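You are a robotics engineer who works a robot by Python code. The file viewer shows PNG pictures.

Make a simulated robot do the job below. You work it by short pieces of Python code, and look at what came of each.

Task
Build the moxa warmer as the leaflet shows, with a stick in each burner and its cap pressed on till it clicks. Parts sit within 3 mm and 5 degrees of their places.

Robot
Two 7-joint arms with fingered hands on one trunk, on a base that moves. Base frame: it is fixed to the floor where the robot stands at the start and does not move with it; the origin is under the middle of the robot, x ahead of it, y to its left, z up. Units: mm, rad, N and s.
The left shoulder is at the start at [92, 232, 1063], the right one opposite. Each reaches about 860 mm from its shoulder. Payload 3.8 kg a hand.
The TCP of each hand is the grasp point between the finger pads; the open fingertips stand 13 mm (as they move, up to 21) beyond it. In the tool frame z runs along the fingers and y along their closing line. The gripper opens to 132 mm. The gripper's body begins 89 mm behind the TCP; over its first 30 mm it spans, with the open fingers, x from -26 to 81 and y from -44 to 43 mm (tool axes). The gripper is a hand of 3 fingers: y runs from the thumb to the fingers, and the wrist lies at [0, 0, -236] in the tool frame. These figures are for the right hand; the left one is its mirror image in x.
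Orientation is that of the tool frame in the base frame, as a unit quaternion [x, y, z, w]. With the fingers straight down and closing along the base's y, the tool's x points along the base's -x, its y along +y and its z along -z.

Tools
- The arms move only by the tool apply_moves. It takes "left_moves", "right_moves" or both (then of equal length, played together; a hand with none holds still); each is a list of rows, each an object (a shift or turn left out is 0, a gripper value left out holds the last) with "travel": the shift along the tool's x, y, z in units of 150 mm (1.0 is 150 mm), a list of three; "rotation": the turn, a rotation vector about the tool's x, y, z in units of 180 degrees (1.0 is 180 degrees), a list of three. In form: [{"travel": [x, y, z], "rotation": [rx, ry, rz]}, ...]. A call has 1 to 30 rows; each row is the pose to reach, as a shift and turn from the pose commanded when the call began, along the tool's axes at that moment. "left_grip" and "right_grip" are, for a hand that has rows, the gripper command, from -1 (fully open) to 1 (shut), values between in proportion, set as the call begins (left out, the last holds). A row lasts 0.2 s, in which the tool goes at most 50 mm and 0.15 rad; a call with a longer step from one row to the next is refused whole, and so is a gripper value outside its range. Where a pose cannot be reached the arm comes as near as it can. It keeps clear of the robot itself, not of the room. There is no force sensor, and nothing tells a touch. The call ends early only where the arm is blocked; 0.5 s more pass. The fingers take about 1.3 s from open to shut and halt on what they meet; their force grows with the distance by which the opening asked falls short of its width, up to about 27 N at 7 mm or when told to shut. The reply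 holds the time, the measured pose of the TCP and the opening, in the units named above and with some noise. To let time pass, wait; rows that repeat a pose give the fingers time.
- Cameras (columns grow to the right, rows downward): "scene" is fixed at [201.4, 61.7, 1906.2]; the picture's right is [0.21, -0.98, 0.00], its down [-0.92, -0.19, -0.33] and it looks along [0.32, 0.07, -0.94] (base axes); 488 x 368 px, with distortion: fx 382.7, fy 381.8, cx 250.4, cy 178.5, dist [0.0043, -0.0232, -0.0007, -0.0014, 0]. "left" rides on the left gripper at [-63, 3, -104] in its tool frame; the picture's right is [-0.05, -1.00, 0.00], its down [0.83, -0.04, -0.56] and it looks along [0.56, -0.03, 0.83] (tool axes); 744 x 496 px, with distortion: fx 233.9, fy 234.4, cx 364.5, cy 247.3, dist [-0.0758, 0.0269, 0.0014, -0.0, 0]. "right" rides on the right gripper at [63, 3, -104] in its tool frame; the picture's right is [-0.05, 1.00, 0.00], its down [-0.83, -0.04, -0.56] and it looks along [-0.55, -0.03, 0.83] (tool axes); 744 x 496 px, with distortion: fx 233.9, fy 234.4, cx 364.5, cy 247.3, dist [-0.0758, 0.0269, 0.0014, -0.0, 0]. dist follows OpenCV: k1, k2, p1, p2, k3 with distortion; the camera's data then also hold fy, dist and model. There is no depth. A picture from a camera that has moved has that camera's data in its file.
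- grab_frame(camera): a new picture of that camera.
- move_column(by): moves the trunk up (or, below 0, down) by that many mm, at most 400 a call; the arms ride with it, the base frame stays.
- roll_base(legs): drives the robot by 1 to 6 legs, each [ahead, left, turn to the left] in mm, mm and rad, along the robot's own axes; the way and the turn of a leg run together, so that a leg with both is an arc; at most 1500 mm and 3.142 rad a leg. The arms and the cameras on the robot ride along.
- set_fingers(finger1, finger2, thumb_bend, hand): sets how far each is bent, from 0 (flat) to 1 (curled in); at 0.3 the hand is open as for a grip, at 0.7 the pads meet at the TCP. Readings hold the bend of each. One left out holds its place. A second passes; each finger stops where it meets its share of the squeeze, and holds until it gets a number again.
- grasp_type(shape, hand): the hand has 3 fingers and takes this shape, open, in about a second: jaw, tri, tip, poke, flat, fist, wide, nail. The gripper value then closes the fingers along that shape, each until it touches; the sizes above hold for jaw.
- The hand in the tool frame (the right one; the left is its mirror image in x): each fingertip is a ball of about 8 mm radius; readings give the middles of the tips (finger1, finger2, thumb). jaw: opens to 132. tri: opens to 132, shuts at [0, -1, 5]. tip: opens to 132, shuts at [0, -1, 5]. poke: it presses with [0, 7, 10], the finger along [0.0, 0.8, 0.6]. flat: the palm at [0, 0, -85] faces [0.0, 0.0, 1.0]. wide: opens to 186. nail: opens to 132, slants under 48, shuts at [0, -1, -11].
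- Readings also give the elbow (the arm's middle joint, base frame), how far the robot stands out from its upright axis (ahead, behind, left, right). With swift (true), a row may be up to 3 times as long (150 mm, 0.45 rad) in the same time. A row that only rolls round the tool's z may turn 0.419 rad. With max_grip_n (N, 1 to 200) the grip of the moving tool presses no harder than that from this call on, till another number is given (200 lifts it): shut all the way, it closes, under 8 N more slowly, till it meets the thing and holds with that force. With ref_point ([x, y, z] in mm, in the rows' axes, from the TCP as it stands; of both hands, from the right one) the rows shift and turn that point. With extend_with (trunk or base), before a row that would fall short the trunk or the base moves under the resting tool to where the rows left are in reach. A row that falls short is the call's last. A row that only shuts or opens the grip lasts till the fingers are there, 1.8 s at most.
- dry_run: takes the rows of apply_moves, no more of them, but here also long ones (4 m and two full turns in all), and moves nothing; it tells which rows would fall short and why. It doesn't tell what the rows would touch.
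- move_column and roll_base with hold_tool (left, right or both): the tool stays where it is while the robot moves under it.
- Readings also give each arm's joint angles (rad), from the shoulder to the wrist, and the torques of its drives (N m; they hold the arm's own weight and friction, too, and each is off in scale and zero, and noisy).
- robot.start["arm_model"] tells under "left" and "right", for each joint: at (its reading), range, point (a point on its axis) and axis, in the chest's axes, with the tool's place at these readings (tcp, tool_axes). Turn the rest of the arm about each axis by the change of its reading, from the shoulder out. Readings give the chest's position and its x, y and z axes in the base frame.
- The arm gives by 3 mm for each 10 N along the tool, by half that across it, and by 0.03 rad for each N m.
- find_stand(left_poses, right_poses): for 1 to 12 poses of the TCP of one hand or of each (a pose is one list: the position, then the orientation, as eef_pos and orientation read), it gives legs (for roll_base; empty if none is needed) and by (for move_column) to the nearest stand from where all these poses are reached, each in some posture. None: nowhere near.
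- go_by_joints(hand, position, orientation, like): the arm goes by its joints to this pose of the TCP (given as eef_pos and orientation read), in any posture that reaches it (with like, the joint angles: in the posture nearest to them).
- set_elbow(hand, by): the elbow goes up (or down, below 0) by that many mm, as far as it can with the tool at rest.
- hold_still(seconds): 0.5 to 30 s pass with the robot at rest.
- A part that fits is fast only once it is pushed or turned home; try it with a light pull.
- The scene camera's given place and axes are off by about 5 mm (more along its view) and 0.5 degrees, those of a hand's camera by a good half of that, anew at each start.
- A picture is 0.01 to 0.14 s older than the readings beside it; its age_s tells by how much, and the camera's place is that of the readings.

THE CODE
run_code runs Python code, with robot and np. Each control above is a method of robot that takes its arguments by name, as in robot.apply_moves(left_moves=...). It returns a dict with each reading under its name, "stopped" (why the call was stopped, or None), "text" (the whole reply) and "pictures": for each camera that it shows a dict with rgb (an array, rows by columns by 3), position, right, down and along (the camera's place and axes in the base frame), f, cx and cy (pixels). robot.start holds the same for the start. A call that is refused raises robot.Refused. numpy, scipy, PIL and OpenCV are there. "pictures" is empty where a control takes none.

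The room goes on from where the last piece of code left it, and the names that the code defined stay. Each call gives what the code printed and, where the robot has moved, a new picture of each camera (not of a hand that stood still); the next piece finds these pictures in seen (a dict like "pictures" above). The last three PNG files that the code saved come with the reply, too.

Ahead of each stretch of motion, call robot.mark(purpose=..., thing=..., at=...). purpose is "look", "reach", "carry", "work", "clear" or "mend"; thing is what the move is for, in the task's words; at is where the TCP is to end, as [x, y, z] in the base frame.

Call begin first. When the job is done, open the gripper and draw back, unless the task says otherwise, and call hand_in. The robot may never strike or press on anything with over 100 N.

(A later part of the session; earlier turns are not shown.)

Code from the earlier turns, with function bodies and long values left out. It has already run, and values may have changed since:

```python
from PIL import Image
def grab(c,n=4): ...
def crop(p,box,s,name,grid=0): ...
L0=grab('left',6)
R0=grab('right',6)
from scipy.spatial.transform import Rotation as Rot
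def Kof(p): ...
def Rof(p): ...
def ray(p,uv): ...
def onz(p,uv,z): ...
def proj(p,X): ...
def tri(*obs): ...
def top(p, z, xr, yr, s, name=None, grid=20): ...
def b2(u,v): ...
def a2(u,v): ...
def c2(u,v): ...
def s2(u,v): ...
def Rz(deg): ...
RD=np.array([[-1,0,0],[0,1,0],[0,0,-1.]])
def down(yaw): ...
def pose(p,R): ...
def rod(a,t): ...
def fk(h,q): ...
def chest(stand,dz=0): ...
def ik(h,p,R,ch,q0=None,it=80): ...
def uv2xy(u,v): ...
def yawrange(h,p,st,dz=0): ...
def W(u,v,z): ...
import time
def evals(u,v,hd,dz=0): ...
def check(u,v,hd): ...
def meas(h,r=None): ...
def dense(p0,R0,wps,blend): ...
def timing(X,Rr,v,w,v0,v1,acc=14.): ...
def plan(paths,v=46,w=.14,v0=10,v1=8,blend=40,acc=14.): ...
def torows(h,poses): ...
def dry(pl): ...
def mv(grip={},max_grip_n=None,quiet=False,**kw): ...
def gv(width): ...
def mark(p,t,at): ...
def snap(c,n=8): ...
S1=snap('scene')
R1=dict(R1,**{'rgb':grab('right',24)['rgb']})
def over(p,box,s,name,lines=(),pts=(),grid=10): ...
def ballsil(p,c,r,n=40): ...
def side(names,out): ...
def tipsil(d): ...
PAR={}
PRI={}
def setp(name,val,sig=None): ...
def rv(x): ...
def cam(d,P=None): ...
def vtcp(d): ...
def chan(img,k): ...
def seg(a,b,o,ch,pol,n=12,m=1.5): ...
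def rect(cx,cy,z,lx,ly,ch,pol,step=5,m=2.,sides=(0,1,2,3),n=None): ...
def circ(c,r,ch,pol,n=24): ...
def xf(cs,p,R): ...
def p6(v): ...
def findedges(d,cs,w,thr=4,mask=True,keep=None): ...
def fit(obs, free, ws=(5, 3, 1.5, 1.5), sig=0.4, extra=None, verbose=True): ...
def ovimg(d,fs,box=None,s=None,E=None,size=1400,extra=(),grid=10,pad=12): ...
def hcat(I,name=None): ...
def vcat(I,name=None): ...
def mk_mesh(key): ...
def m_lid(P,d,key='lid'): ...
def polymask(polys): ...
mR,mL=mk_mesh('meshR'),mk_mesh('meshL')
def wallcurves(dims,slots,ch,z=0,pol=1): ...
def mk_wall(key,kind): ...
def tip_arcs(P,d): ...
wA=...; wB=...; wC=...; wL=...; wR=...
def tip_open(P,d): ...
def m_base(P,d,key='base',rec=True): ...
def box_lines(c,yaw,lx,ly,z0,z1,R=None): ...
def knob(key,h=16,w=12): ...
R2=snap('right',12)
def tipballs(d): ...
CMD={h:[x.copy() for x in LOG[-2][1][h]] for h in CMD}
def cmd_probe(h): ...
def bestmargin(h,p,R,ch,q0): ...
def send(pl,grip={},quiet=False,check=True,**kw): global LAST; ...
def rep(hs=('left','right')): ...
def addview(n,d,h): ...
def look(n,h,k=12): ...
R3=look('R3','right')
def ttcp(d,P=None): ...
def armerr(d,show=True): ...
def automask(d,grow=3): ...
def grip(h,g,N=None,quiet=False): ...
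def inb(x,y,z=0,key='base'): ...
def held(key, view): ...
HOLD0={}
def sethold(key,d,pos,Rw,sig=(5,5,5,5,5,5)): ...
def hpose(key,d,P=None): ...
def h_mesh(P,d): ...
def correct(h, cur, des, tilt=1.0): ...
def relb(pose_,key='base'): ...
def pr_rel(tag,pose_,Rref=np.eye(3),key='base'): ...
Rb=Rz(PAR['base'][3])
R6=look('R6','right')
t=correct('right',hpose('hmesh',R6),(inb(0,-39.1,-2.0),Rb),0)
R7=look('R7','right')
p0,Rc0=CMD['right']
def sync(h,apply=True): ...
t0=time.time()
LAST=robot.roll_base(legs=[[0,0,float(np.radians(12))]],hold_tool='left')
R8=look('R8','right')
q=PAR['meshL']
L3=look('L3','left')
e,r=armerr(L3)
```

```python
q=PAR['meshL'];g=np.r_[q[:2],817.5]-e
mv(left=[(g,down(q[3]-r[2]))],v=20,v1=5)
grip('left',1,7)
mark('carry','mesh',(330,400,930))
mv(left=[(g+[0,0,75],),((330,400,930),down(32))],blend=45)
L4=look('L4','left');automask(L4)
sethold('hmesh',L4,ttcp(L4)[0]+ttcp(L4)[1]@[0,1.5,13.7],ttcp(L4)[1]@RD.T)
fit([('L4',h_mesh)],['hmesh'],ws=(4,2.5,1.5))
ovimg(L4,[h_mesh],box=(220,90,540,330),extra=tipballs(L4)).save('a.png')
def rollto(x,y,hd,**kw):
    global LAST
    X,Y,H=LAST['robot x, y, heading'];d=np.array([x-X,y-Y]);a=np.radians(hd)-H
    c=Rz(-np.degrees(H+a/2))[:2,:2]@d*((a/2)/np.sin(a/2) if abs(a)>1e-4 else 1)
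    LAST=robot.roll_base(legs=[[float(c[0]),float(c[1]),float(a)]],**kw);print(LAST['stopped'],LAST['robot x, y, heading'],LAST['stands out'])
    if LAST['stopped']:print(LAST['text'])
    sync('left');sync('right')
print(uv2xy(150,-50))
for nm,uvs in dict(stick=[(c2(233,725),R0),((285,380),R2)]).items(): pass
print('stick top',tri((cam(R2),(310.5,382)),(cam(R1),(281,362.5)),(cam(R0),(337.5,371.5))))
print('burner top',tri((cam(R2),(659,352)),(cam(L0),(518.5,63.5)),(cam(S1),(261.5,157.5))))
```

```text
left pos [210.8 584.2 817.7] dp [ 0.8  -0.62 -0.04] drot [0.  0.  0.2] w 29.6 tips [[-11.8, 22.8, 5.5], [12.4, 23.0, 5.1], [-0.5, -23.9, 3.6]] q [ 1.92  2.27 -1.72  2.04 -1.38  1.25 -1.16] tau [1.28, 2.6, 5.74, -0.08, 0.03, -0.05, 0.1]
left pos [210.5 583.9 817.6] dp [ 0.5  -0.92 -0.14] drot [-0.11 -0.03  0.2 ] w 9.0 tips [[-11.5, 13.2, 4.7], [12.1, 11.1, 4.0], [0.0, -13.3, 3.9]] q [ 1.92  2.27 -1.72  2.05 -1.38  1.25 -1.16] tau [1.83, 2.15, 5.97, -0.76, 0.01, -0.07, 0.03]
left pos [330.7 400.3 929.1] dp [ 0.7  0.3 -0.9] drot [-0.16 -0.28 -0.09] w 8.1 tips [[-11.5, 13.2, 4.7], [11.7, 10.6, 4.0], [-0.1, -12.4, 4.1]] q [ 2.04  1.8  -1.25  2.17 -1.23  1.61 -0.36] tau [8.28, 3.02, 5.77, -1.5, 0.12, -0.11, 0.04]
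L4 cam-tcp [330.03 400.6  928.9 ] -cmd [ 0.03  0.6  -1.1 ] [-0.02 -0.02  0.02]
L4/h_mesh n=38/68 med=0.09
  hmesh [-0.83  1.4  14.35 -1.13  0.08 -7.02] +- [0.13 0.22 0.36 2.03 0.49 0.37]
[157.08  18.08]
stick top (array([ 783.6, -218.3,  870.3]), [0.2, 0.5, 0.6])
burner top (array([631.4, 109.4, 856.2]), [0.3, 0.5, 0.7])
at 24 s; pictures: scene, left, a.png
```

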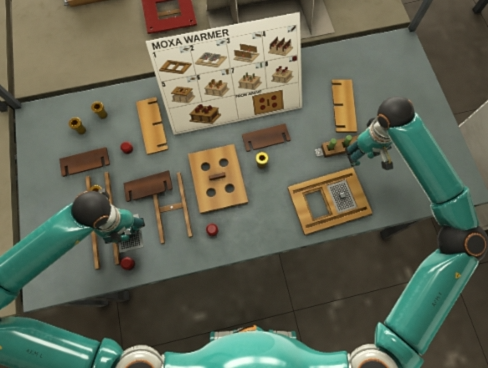

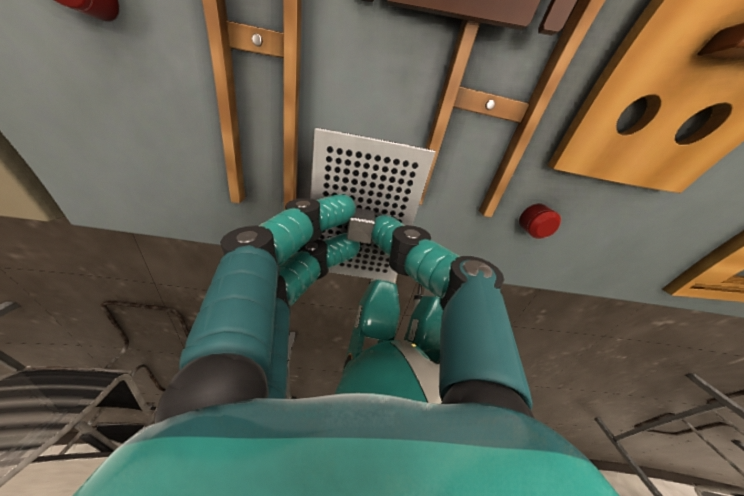

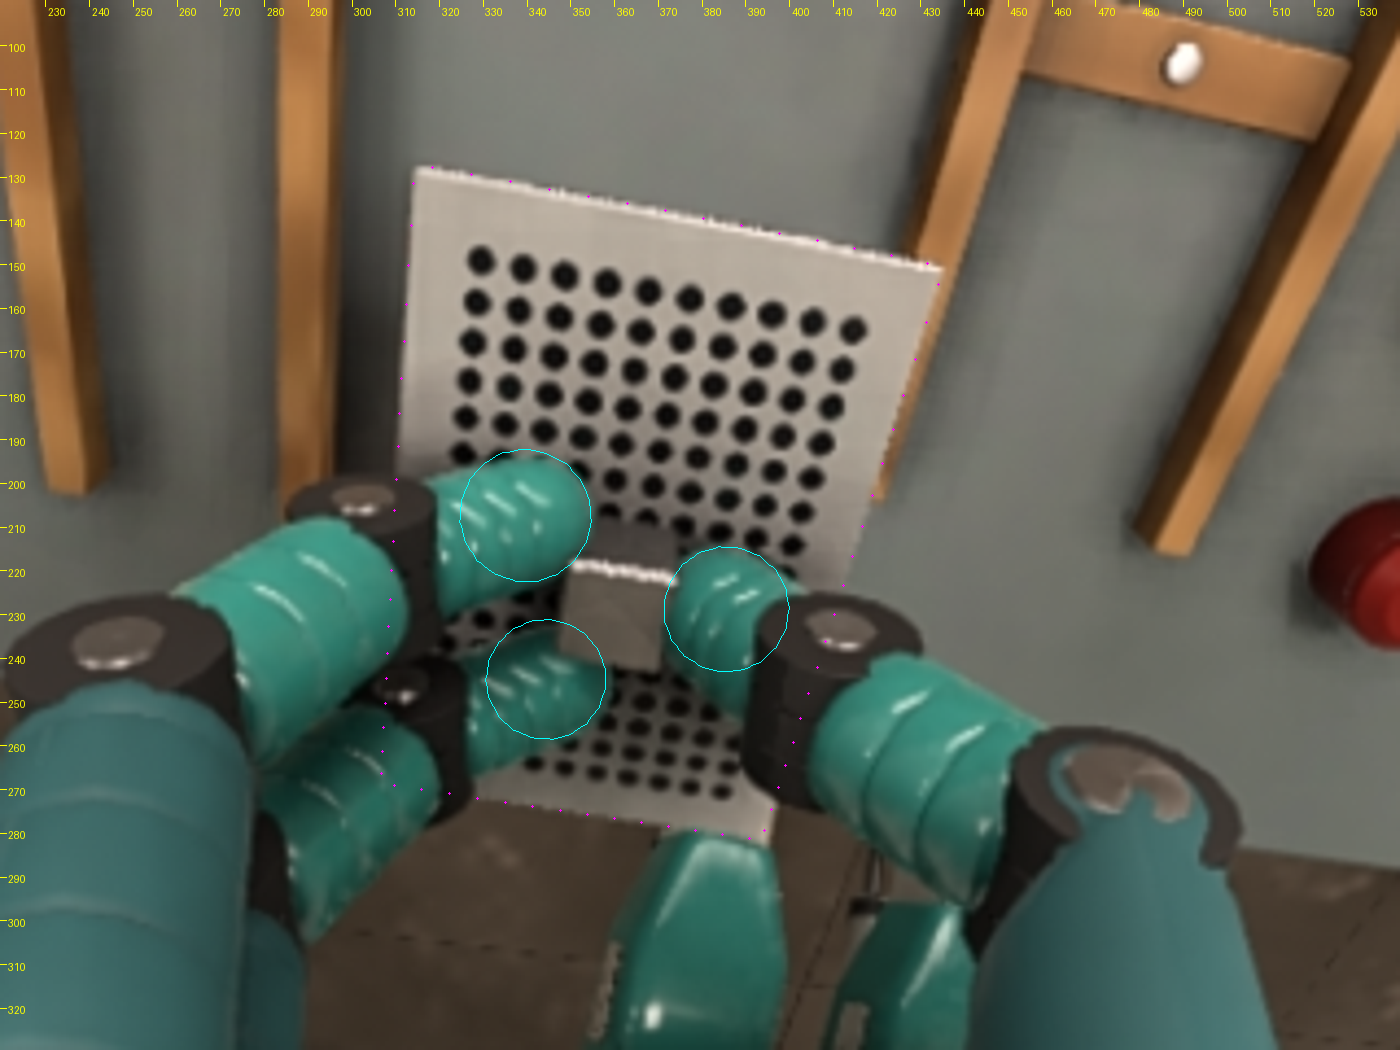

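```python
mark('carry','mesh',(500,360,930))
rollto(157,18,5)
def tool_for(key,pos,Rw):
    v=PAR[key];Rh=HOLD0[key]@rv(v[3:]);R=Rw@Rh.T;return np.array(pos)-R@v[:3],R
def level(R):
    return down(np.degrees(np.arctan2(-R[1,0],-R[0,0])))
Rb=Rz(PAR['base'][3]);t=tool_for('hmesh',inb(0,39.1,13),Rb);Rt=level(t[1])
print(CMD['left'][0],CMD['right'][0],t[0])
pl=plan({'left':[(t[0]+[0,20,75],Rt),(t[0],Rt)]},blend=50);dry(pl)
```

```text
None [156.6, 20.7, 0.091] [651.0, 280.0, 604.0, 495.0]
sync left [529.66 376.28 929.35] vs CMD [199.66 -23.72  -0.65] [-0.18 -0.11 -6.88] vs meas [-0.34  0.18  0.15] res 1.0084331648805573
sync right [ 778.64 -217.06  960.96] vs CMD [130.95 -57.48   0.03] [ 0.02 -0.02 -6.76] vs meas [-0.36  0.04  0.06] res 1.3725511176685359
[529.66 376.28 929.35] [ 778.64 -217.06  960.96] [540.01 -78.31 839.81]
14 rows: every row is in reach
left fingertips at the last pose, as now bent (base frame): [[542.0, -61.0, 835.0], [524.0, -77.0, 836.0], [547.0, -88.0, 836.0]]
at 26 s; pictures: scene, right, left
```

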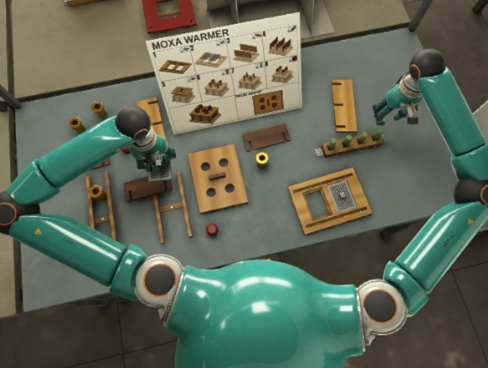

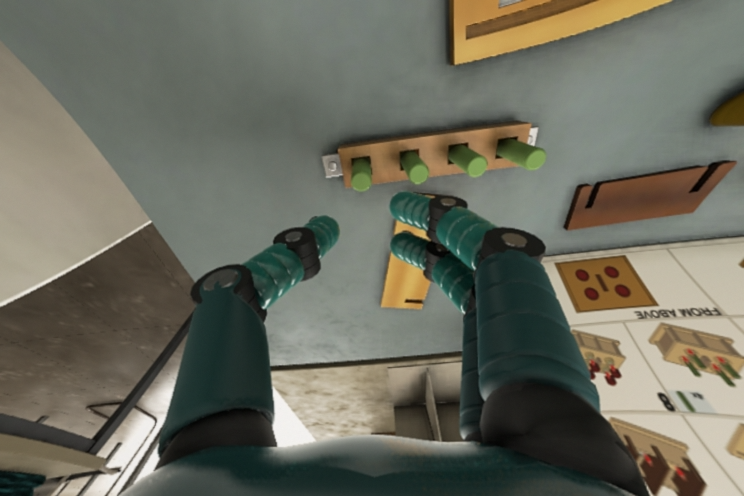

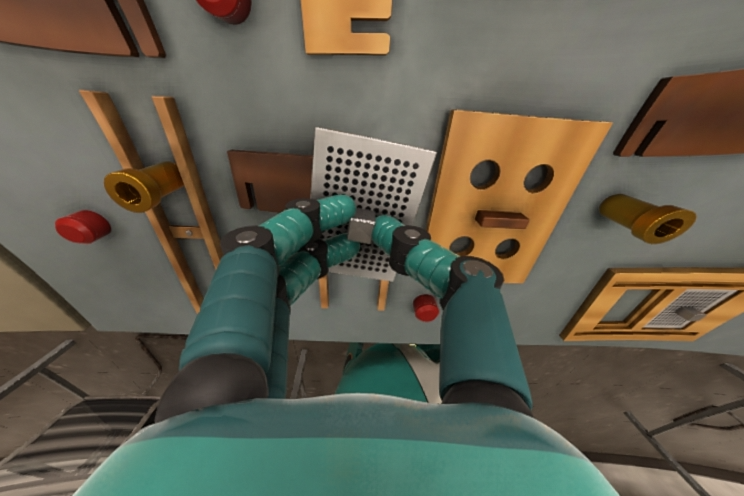

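```python
R9=look('R9','right');automask(R9);L5=look('L5','left');automask(L5)
mark('carry','mesh',t[0])
send(pl)
L6=look('L6','left');automask(L6)
def m_base0(P,d): return m_base(P,d,rec=False)
def m_base1(P,d):
    cs=m_base(P,d);return cs[:8]+cs[12:]   # without the left recess
fit([('L6',m_base1),('L6',h_mesh),('L4',h_mesh),('L5',h_mesh)],['v_L6','hmesh'],ws=(4,2.5,1.5),verbose=2)
armerr(L6);pr_rel('mesh',hpose('hmesh',L6))
ovimg(L6,[m_base,h_mesh],box=(200,20,744,340)).save('a.png')
I=Image.fromarray(R9['rgb']).crop((530,220,744,496)).rotate(180).resize((214*5,276*5),Image.BICUBIC);I.save('b.png')
```

```text
R9 cam-tcp [ 779.39 -216.85  961.88] -cmd [0.75 0.21 0.92] [ 0.08 -0.06 -0.08]
L5 cam-tcp [529.91 375.95 929.69] -cmd [ 0.24 -0.33  0.34] [0.16 0.07 0.11]
left pos [540.9 -78.8 840.1] dp [ 0.89 -0.49  0.29] drot [ 0.15  0.29 -0.06] w 8.0 tips [[-11.5, 13.2, 4.7], [11.5, 10.1, 4.8], [-0.1, -12.4, 4.1]] q [ 2.25  0.37 -1.43  1.67 -1.41  1.44  0.74] tau [16.01, 4.68, 6.38, -0.71, -0.08, -0.07, 0.15]
L6 cam-tcp [539.83 -77.58 839.23] -cmd [-0.18  0.73 -0.58] [0.26 0.13 0.02]
L6/m_base1 n=216/312 med=0.17; L6/h_mesh n=37/68 med=0.96; L4/h_mesh n=39/68 med=0.22; L5/h_mesh n=44/68 med=0.14
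  v_L6 [ 0.2   0.5   1.18  0.01  0.01 -0.04] +- [0.17 0.21 0.14 0.06 0.05 0.04]
  hmesh [-0.92  1.49 14.03 -1.13 -0.3  -7.58] +- [0.09 0.13 0.27 0.92 0.28 0.2 ]
L6 true [540.05 -77.09 840.4 ] err [0.05 1.22 0.59] [0.27 0.13 0.06]
mesh [ 0.71 40.04 13.89] [-0.81 -0.39 -0.51]
at 29 s; pictures: scene, left, a.png, b.png
```

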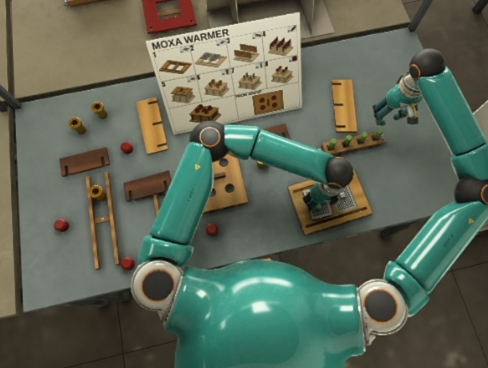

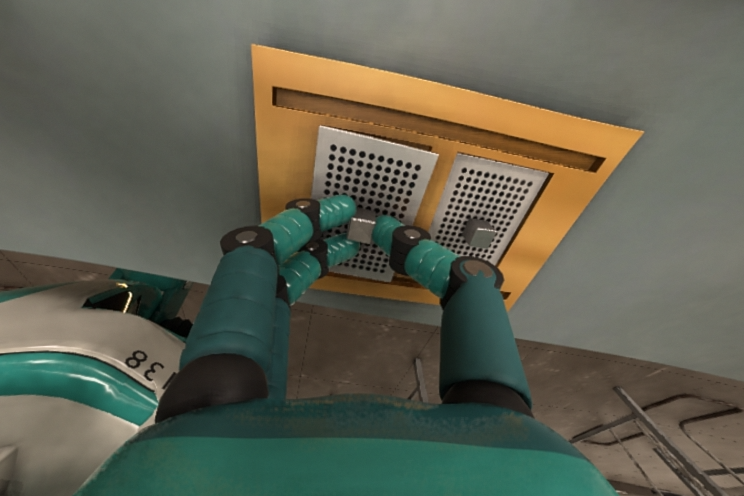

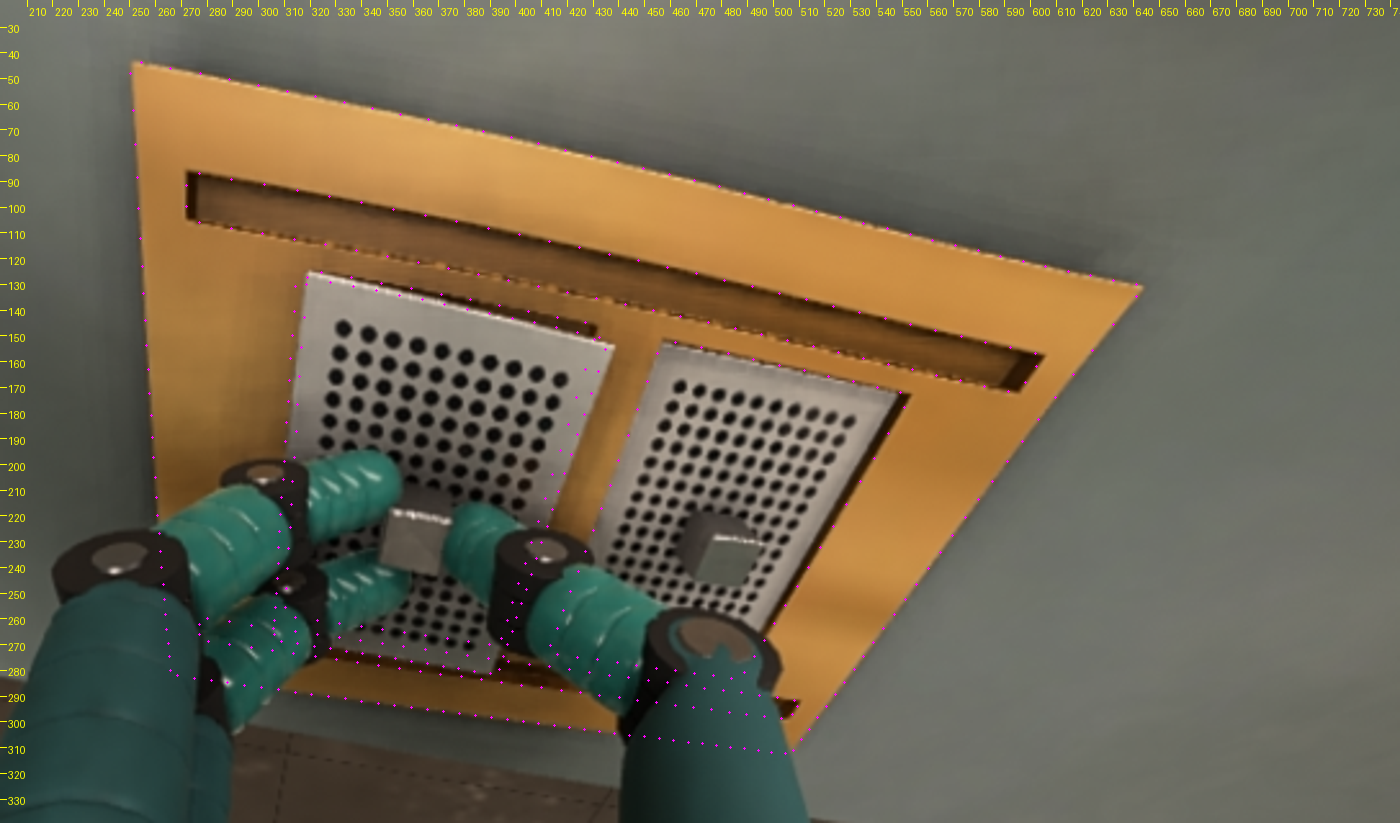

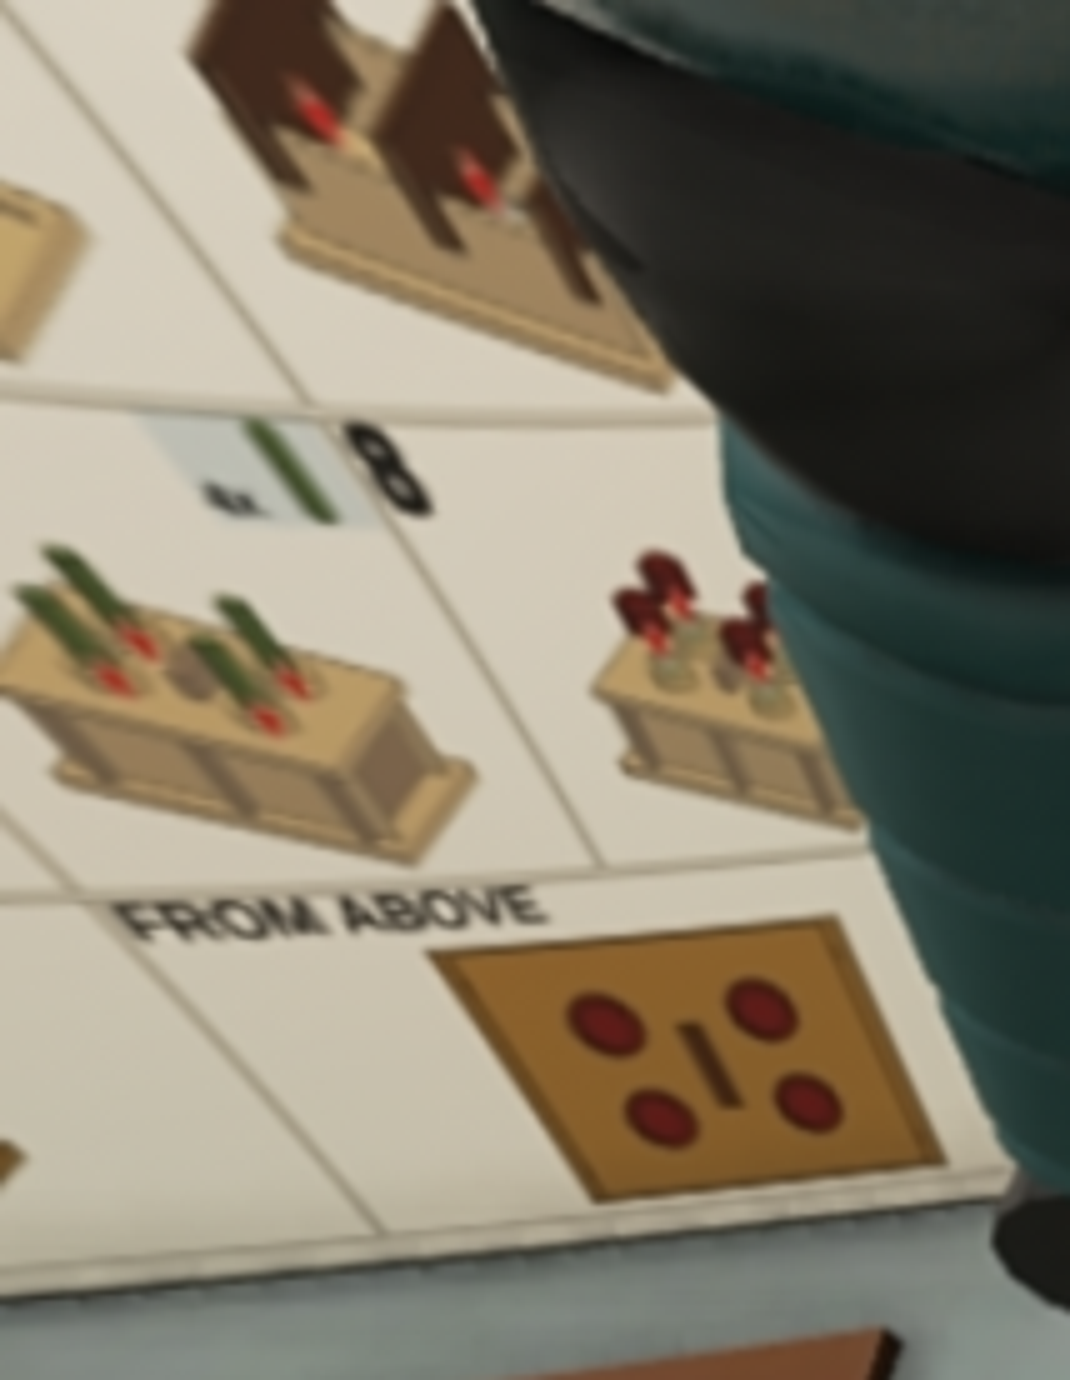

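```python
def recenter(key,sig=(3,3,3,3,3,5)): PRI[key]=(PAR[key].copy(),np.array(sig,float))
def h_meshB(P,d): return xf([dict(c,ch='B') for c in rect(0,0,0,*P['meshd'],'R',1,n=(14,20))],*hpose('hmesh',d,P))
_chan=chan
def chan(img,k):
    if k=='B':return img[...,2].astype(np.float32)
    return _chan(img,k)
recenter('hmesh',(3,3,1,1,1,5))
fit([('L6',m_base1),('L6',h_meshB)],['v_L6','hmesh'],ws=(4,2.5,1.5),verbose=2);pr_rel('mesh',hpose('hmesh',L6))
t=correct('left',hpose('hmesh',L6),(inb(0,39.1,5),Rb),.5)
mv(left=[(t[0]+[0,0,4],t[1]),t],v=10,v1=3,blend=3)
L7=look('L7','left');automask(L7);recenter('hmesh',(3,3,1,1,1,5))
fit([('L7',m_base1),('L7',h_meshB)],['v_L7','hmesh'],ws=(3,1.5),verbose=2);armerr(L7);pr_rel('mesh',hpose('hmesh',L7))
ovimg(L7,[m_base,h_mesh],box=(230,70,580,320)).save('a.png')
```

```text
L6/m_base1 n=216/312 med=0.17; L6/h_meshB n=46/68 med=0.11
  v_L6 [ 0.2   0.5   1.18  0.01  0.01 -0.04] +- [0.17 0.21 0.14 0.06 0.05 0.04]
  hmesh [-1.13  1.38 14.16 -0.88 -0.19 -9.76] +- [0.12 0.14 0.33 0.77 0.34 0.22]
mesh [ 0.93 39.96 13.76] [-0.57 -0.25 -2.69]
left pos [539.  -79.5 831.4] dp [-0.82  0.06  0.36] drot [-0.04  0.04 -0.06] w 8.0 tips [[-11.5, 13.2, 4.7], [11.5, 10.1, 4.8], [-0.1, -12.4, 4.1]] q [ 2.24  0.36 -1.45  1.66 -1.43  1.43  0.79] tau [16.15, 4.11, 7.13, -0.7, -0.02, -0.08, 0.09]
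L7 cam-tcp [539.37 -78.96 831.63] -cmd [-0.44  0.6   0.6 ] [ 0.09  0.03 -0.11]
L7/m_base1 n=223/312 med=0.20; L7/h_meshB n=46/68 med=0.12
  v_L7 [ 0.21  0.57  0.58  0.07  0.05 -0.01] +- [0.16 0.19 0.13 0.06 0.05 0.04]
  hmesh [-1.11  1.4  14.09 -0.85  0.13 -9.91] +- [0.12 0.14 0.32 0.79 0.35 0.22]
L7 true [539.76 -78.39 832.14] err [-0.06  1.17  1.1 ] [ 0.11 -0.04 -0.07]
mesh [-0.06 39.04  5.57] [-0.5   0.1  -0.28]
at 30 s; pictures: scene, left, a.png
```

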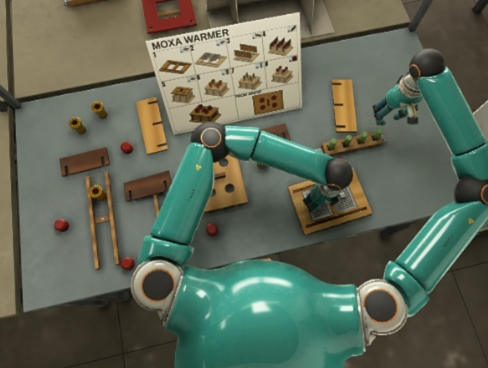

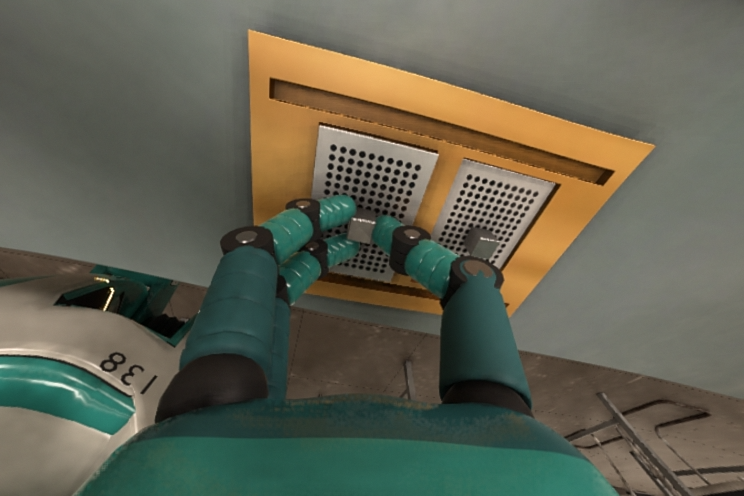

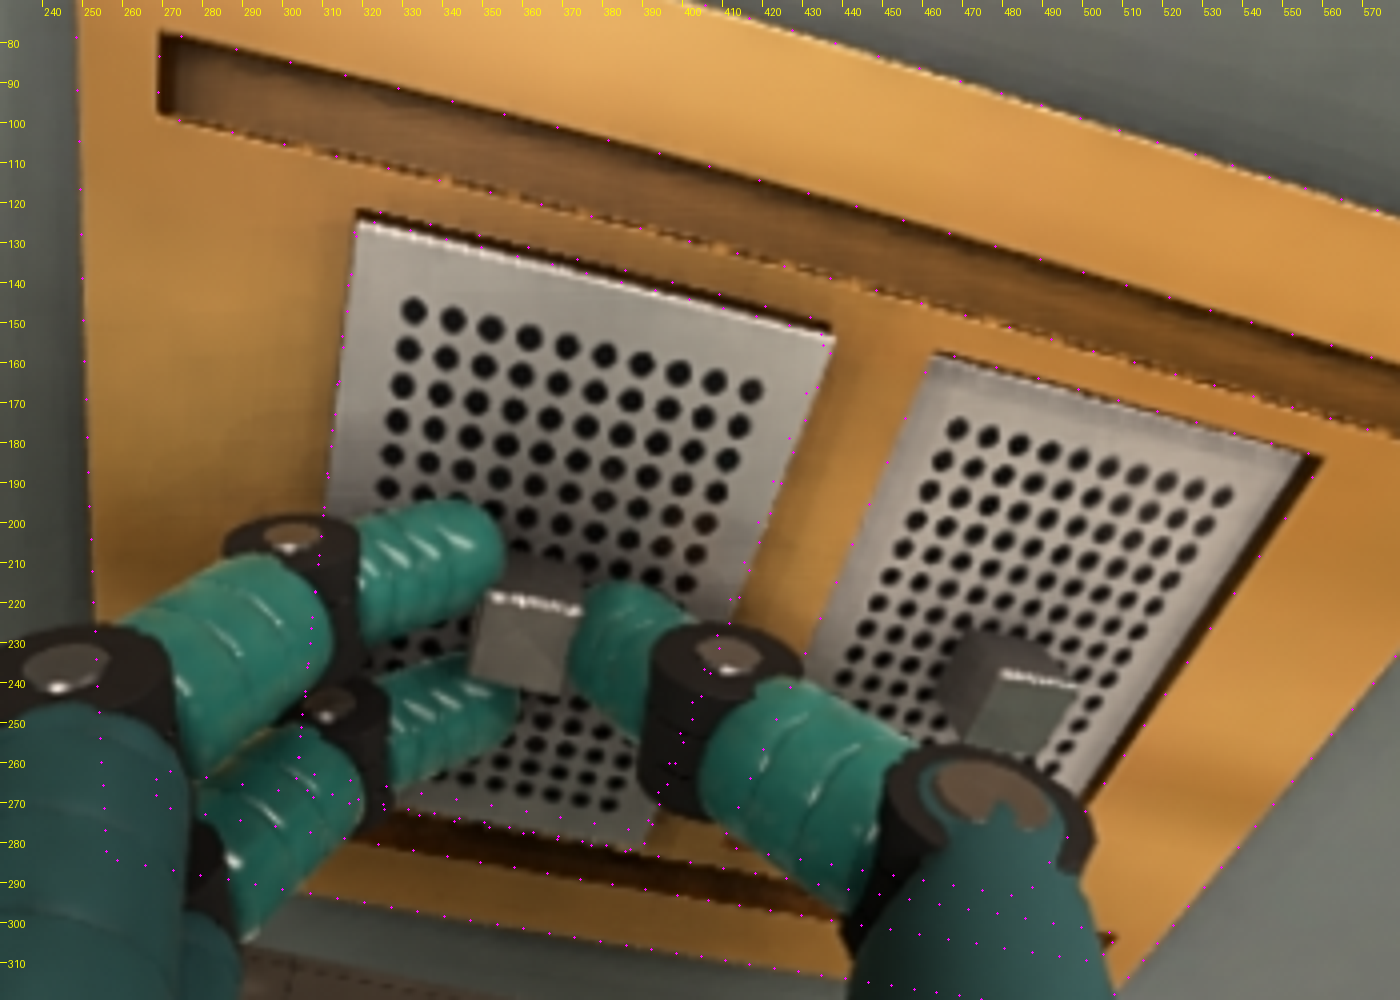

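```python
t=correct('left',hpose('hmesh',L7),(inb(0,39.1,-2.0),Rb),0)
mv(left=[t],v=4,v0=3,v1=2)
mark('clear','mesh',t[0])
grip('left',gv(28))
L8=look('L8','left');automask(L8)
setp('meshL2',np.r_[inb(0,39.1,-1.7),PAR['base'][3],0,0],[2,2,2,2,1,1]);setp('meshR2',np.r_[inb(0,-39.1,-1.7),PAR['base'][3],0,0],[2,2,2,2,1,1])
def mk_mesh2(key):
    def m_mesh(P,d): return xf(rect(0,0,0,*P['meshd'],'B',1,n=(14,20)),*p6(P[key]))
    return m_mesh
fit([('L8',m_base0),('L8',mk_mesh2('meshL2')),('L8',mk_mesh2('meshR2')),('R8',mk_mesh2('meshR2'))],['v_L8','meshL2','meshR2'],ws=(2,1.5),verbose=2);armerr(L8)
pr_rel('L',p6(PAR['meshL2']));pr_rel('R',p6(PAR['meshR2']))
crop(L8,(230,70,600,320),4,'a.png')
```

```text
left pos [539.2 -80.3 823.3] dp [-0.66 -0.82 -0.17] drot [-0.   -0.07  0.02] w 8.1 tips [[-11.5, 13.2, 4.7], [11.5, 10.1, 4.8], [-0.1, -12.4, 4.1]] q [ 2.23  0.35 -1.46  1.66 -1.44  1.42  0.8 ] tau [15.95, 4.21, 6.39, -0.39, -0.11, -0.06, 0.02]
left pos [539.2 -80.2 823.5] dp [-0.66 -0.72  0.03] drot [-0.   -0.07  0.02] w 28.9 tips [[-12.4, 22.2, 5.0], [12.1, 20.5, 5.0], [-0.2, -23.2, 4.5]] q [ 2.23  0.35 -1.46  1.66 -1.44  1.42  0.8 ] tau [15.74, 4.26, 6.48, -0.82, -0.02, 0.03, 0.01]
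L8 cam-tcp [539.75 -78.79 823.84] -cmd [-0.11  0.69  0.37] [0.12 0.07 0.09]
L8/m_base0 n=207/264 med=0.19; L8/m_mesh n=48/68 med=0.09; L8/m_mesh n=43/68 med=0.09; R8/m_mesh n=68/68 med=0.31
  v_L8 [-0.06  0.23  0.26  0.06  0.13  0.04] +- [0.14 0.2  0.13 0.06 0.05 0.04]
  meshL2 [539.64 -76.62 809.8   28.98   0.14  -0.12] +- [0.13 0.17 0.35 0.2  0.68 0.34]
  meshR2 [ 577.77 -144.89  809.58   29.24    0.22   -0.15] +- [0.1  0.12 0.2  0.19 0.32 0.33]
L8 true [539.97 -78.69 824.02] err [0.11 0.79 0.56] [ 0.07 -0.07  0.12]
L [-0.16 38.98 -2.69] [ 0.14 -0.12 -0.17]
R [ -0.1  -39.21  -2.91] [ 0.22 -0.15  0.09]
at 32 s; pictures: scene, left, a.png
```

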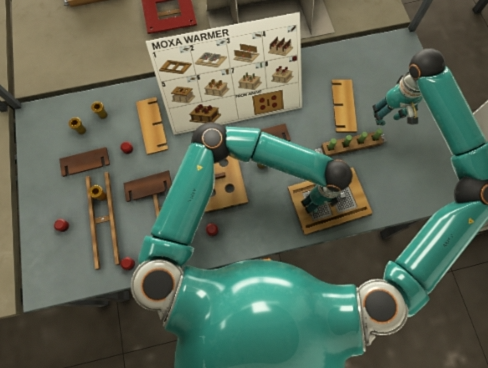

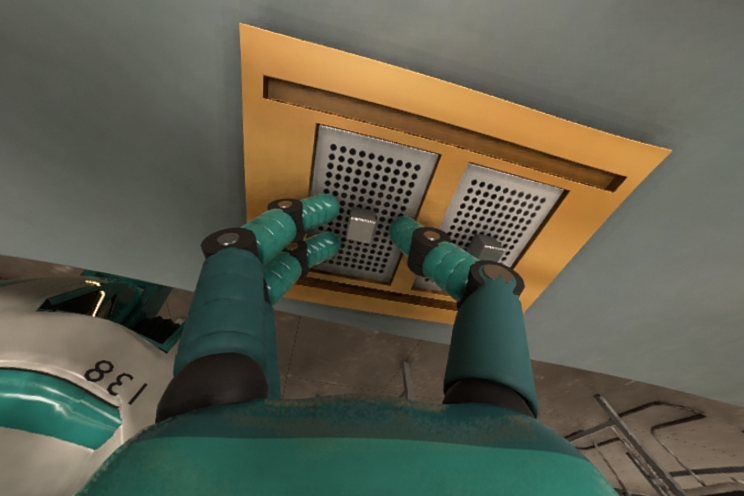

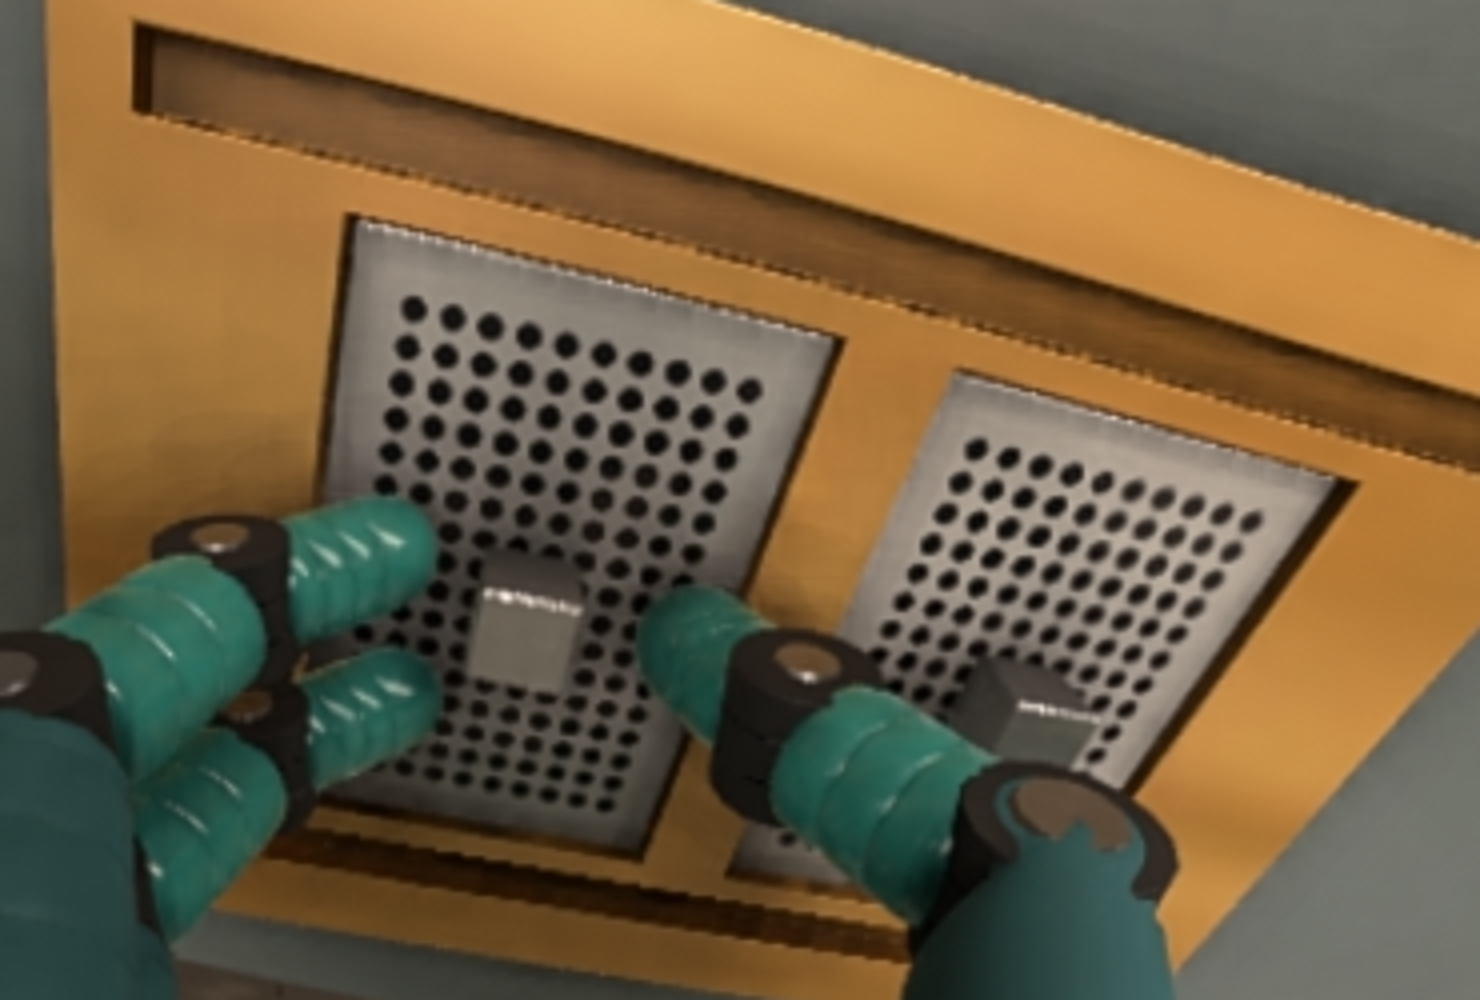

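```python
def intool(d,uv,x):
    p,R=ttcp(d);c=cam(d);o=R.T@(c['position']-p);v=R.T@ray(c,uv);return (o+v*(x-o[0])/v[0]).round(1)
print('open29: f dist',intool(R3,(452,200.5),21),'f mid',intool(R3,(518,238),23),'t dist',intool(R3,(289,236),9),'t mid',intool(R3,(215,278),11))
print('open132: f dist',intool(R1,(535,204),21),'f mid',intool(R1,(564,248),23),'t dist',intool(R1,(206,242),9),'t mid',intool(R1,(190,288),11))
print('outer edges',intool(R3,(548,247),23),intool(R3,(602,400),12),intool(R3,(185,295),11),intool(R3,(158,440),0))
# leaflet corners
Sc=cam(S1)
bl=onz(Sc,s2(521,403),801);br=onz(Sc,s2(906,322),801);print('leaflet bottom',bl,br,np.linalg.norm(bl-br))
ex=(br-bl)/np.linalg.norm(br-bl)
for uv,b in((s2(438,124),bl),(s2(898,37),br)):
    dd=ray(Sc,uv);T=Sc['position']+dd*((b-Sc['position'])@ex)/(dd@ex);print('top',T,Rz(-25)@T,Rz(-25)@b)
print('bl from R8',onz(cam(R8),(400+1090/4.3-.5,290+97/4.3-.5),801),'L0',onz(cam(L0),a2(1020,52),801))
setp('crB',[488,428,815,115,0,0]);
fit([('S1',wB),('L0',wB)],['crB'],ws=(5,3,1.5))
fit([('L5',m_lid),('L5',m_base0),('R9',m_base0),('R9',wA),('L5',wA),('L5',wL),('L5',wC),('L5',wB),('R9',wR),('R8',wR),('S1',wR),('S1',wL),('L0',wL),('R0',wL),('S1',wC),('L0',wC),('S1',wA),('R1',wA),('S1',wB),('L0',wB)],['v_L5','v_R9','longR','longL','crA','crB','crC','longd','crossd'],ws=(3,1.5,1.5),verbose=2)
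def wall_lines(key,kind,t=8,pose_=None):
    L,H,sx,sw,sd,_=PAR[kind+'d'];p,R=pose_ or p6(PAR[key]);o=[(-L/2,H/2),(-L/2,-H/2),(L/2,-H/2),(L/2,H/2)]
    for k in((1,0,-1) if kind=='long' else(1,-1)): o+=[(k*sx+sw/2,H/2),(k*sx+sw/2,H/2-sd),(k*sx-sw/2,H/2-sd),(k*sx-sw/2,H/2)]
    o=np.array(o+o[:1]);A=np.c_[o,np.zeros(len(o))]@R.T+p;B=A-t*R[:,2]
    return [A,B]+[np.array([a,b]) for a,b in zip(A[:4],B[:4])]
hcat([ovimg(R9,[wA],size=900,extra=wall_lines('crA','cross')),ovimg(R8,[wR],size=600,extra=wall_lines('longR','long'))],'a.png')
ovimg(L5,[wB,wC,wL],box=(0,0,400,240),extra=wall_lines('crB','cross')+wall_lines('crC','cross')).save('b.png')
crop(R9,(560,150,744,240),8,'c.png')
```

```text
open29: f dist [ 21.   37.6 -12.4] f mid [ 23.   46.4 -46. ] t dist [  9.  -33.2 -14.4] t mid [ 11.  -51.1 -43.7]
open132: f dist [ 21.  69. -19.] f mid [ 23.   56.1 -52. ] t dist [  9.  -71.9 -15.7] t mid [ 11.  -57.4 -48.3]
outer edges [ 23.   52.1 -51.2] [ 12.   44.4 -84.6] [ 11.  -57.  -51.6] [  0.  -46.3 -85.6]
leaflet bottom [674.62 401.31 801.  ] [854.39  19.68 801.  ] 421.8471708333087
top [ 815.83  467.83 1054.28] [ 937.11   79.21 1054.28] [781.02  78.6  801.  ]
top [ 990.41   83.76 1061.07] [ 933.02 -342.66 1061.07] [ 782.66 -343.24  801.  ]
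bl from R8 [674.03 410.57 801.  ] L0 [671.82 398.7  801.  ]
S1/m_wall n=122/128 med=0.10; L0/m_wall n=123/128 med=0.10
  crB [487.53 425.79 818.94 115.06  -0.47   9.51] +- [0.17 0.27 0.68 0.19 0.96 0.34]
L5/m_lid n=154/192 med=0.18; L5/m_base0 n=221/264 med=0.16; R9/m_base0 n=61/264 med=0.17; R9/m_wall n=126/128 med=0.10; L5/m_wall n=66/128 med=0.16; L5/m_wall n=35/140 med=0.12; L5/m_wall n=45/128 med=0.09; L5/m_wall n=56/128 med=0.39; R9/m_wall n=63/140 med=0.16; R8/m_wall n=129/140 med=0.13; S1/m_wall n=140/140 med=0.14; S1/m_wall n=140/140 med=0.09; L0/m_wall n=58/140 med=0.09; R0/m_wall n=119/140 med=0.11; S1/m_wall n=127/128 med=0.11; L0/m_wall n=121/128 med=0.10; S1/m_wall n=123/128 med=0.13; R1/m_wall n=47/128 med=0.20; S1/m_wall n=122/128 med=0.15; L0/m_wall n=123/128 med=0.13
  v_L5 [-1.03  0.86 -0.07 -0.05  0.08  0.06] +- [0.23 0.14 0.16 0.05 0.03 0.02]
  v_R9 [-0.62  0.46 -0.29  0.09  0.04 -0.01] +- [0.31 0.25 0.31 0.06 0.05 0.04]
  longR [ 887.86 -113.13  808.3    11.93] +- [0.47 0.17 0.48 0.14]
  longL [688.95 475.8  808.79 207.45] +- [0.19 0.21 0.19 0.12]
  crA [722.46 112.14 807.88 117.44] +- [0.13 0.17 0.19 0.13]
  crB [487.63 425.94 818.53 114.95   0.96   9.  ] +- [0.17 0.23 0.59 0.16 0.64 0.36]
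  crC [526.68 641.47 807.66 117.72] +- [0.13 0.47 0.59 0.11]
  longd [190.11  66.08  78.18   8.38  29.91   8.  ] +- [ 0.4   0.18  0.21  0.23  0.29 30.  ]
  crossd [144.49  60.24  55.06   8.62  30.36   8.  ] +- [ 0.28  0.12  0.14  0.22  0.27 30.  ]
at 32 s; pictures: a.png, b.png, c.png
```

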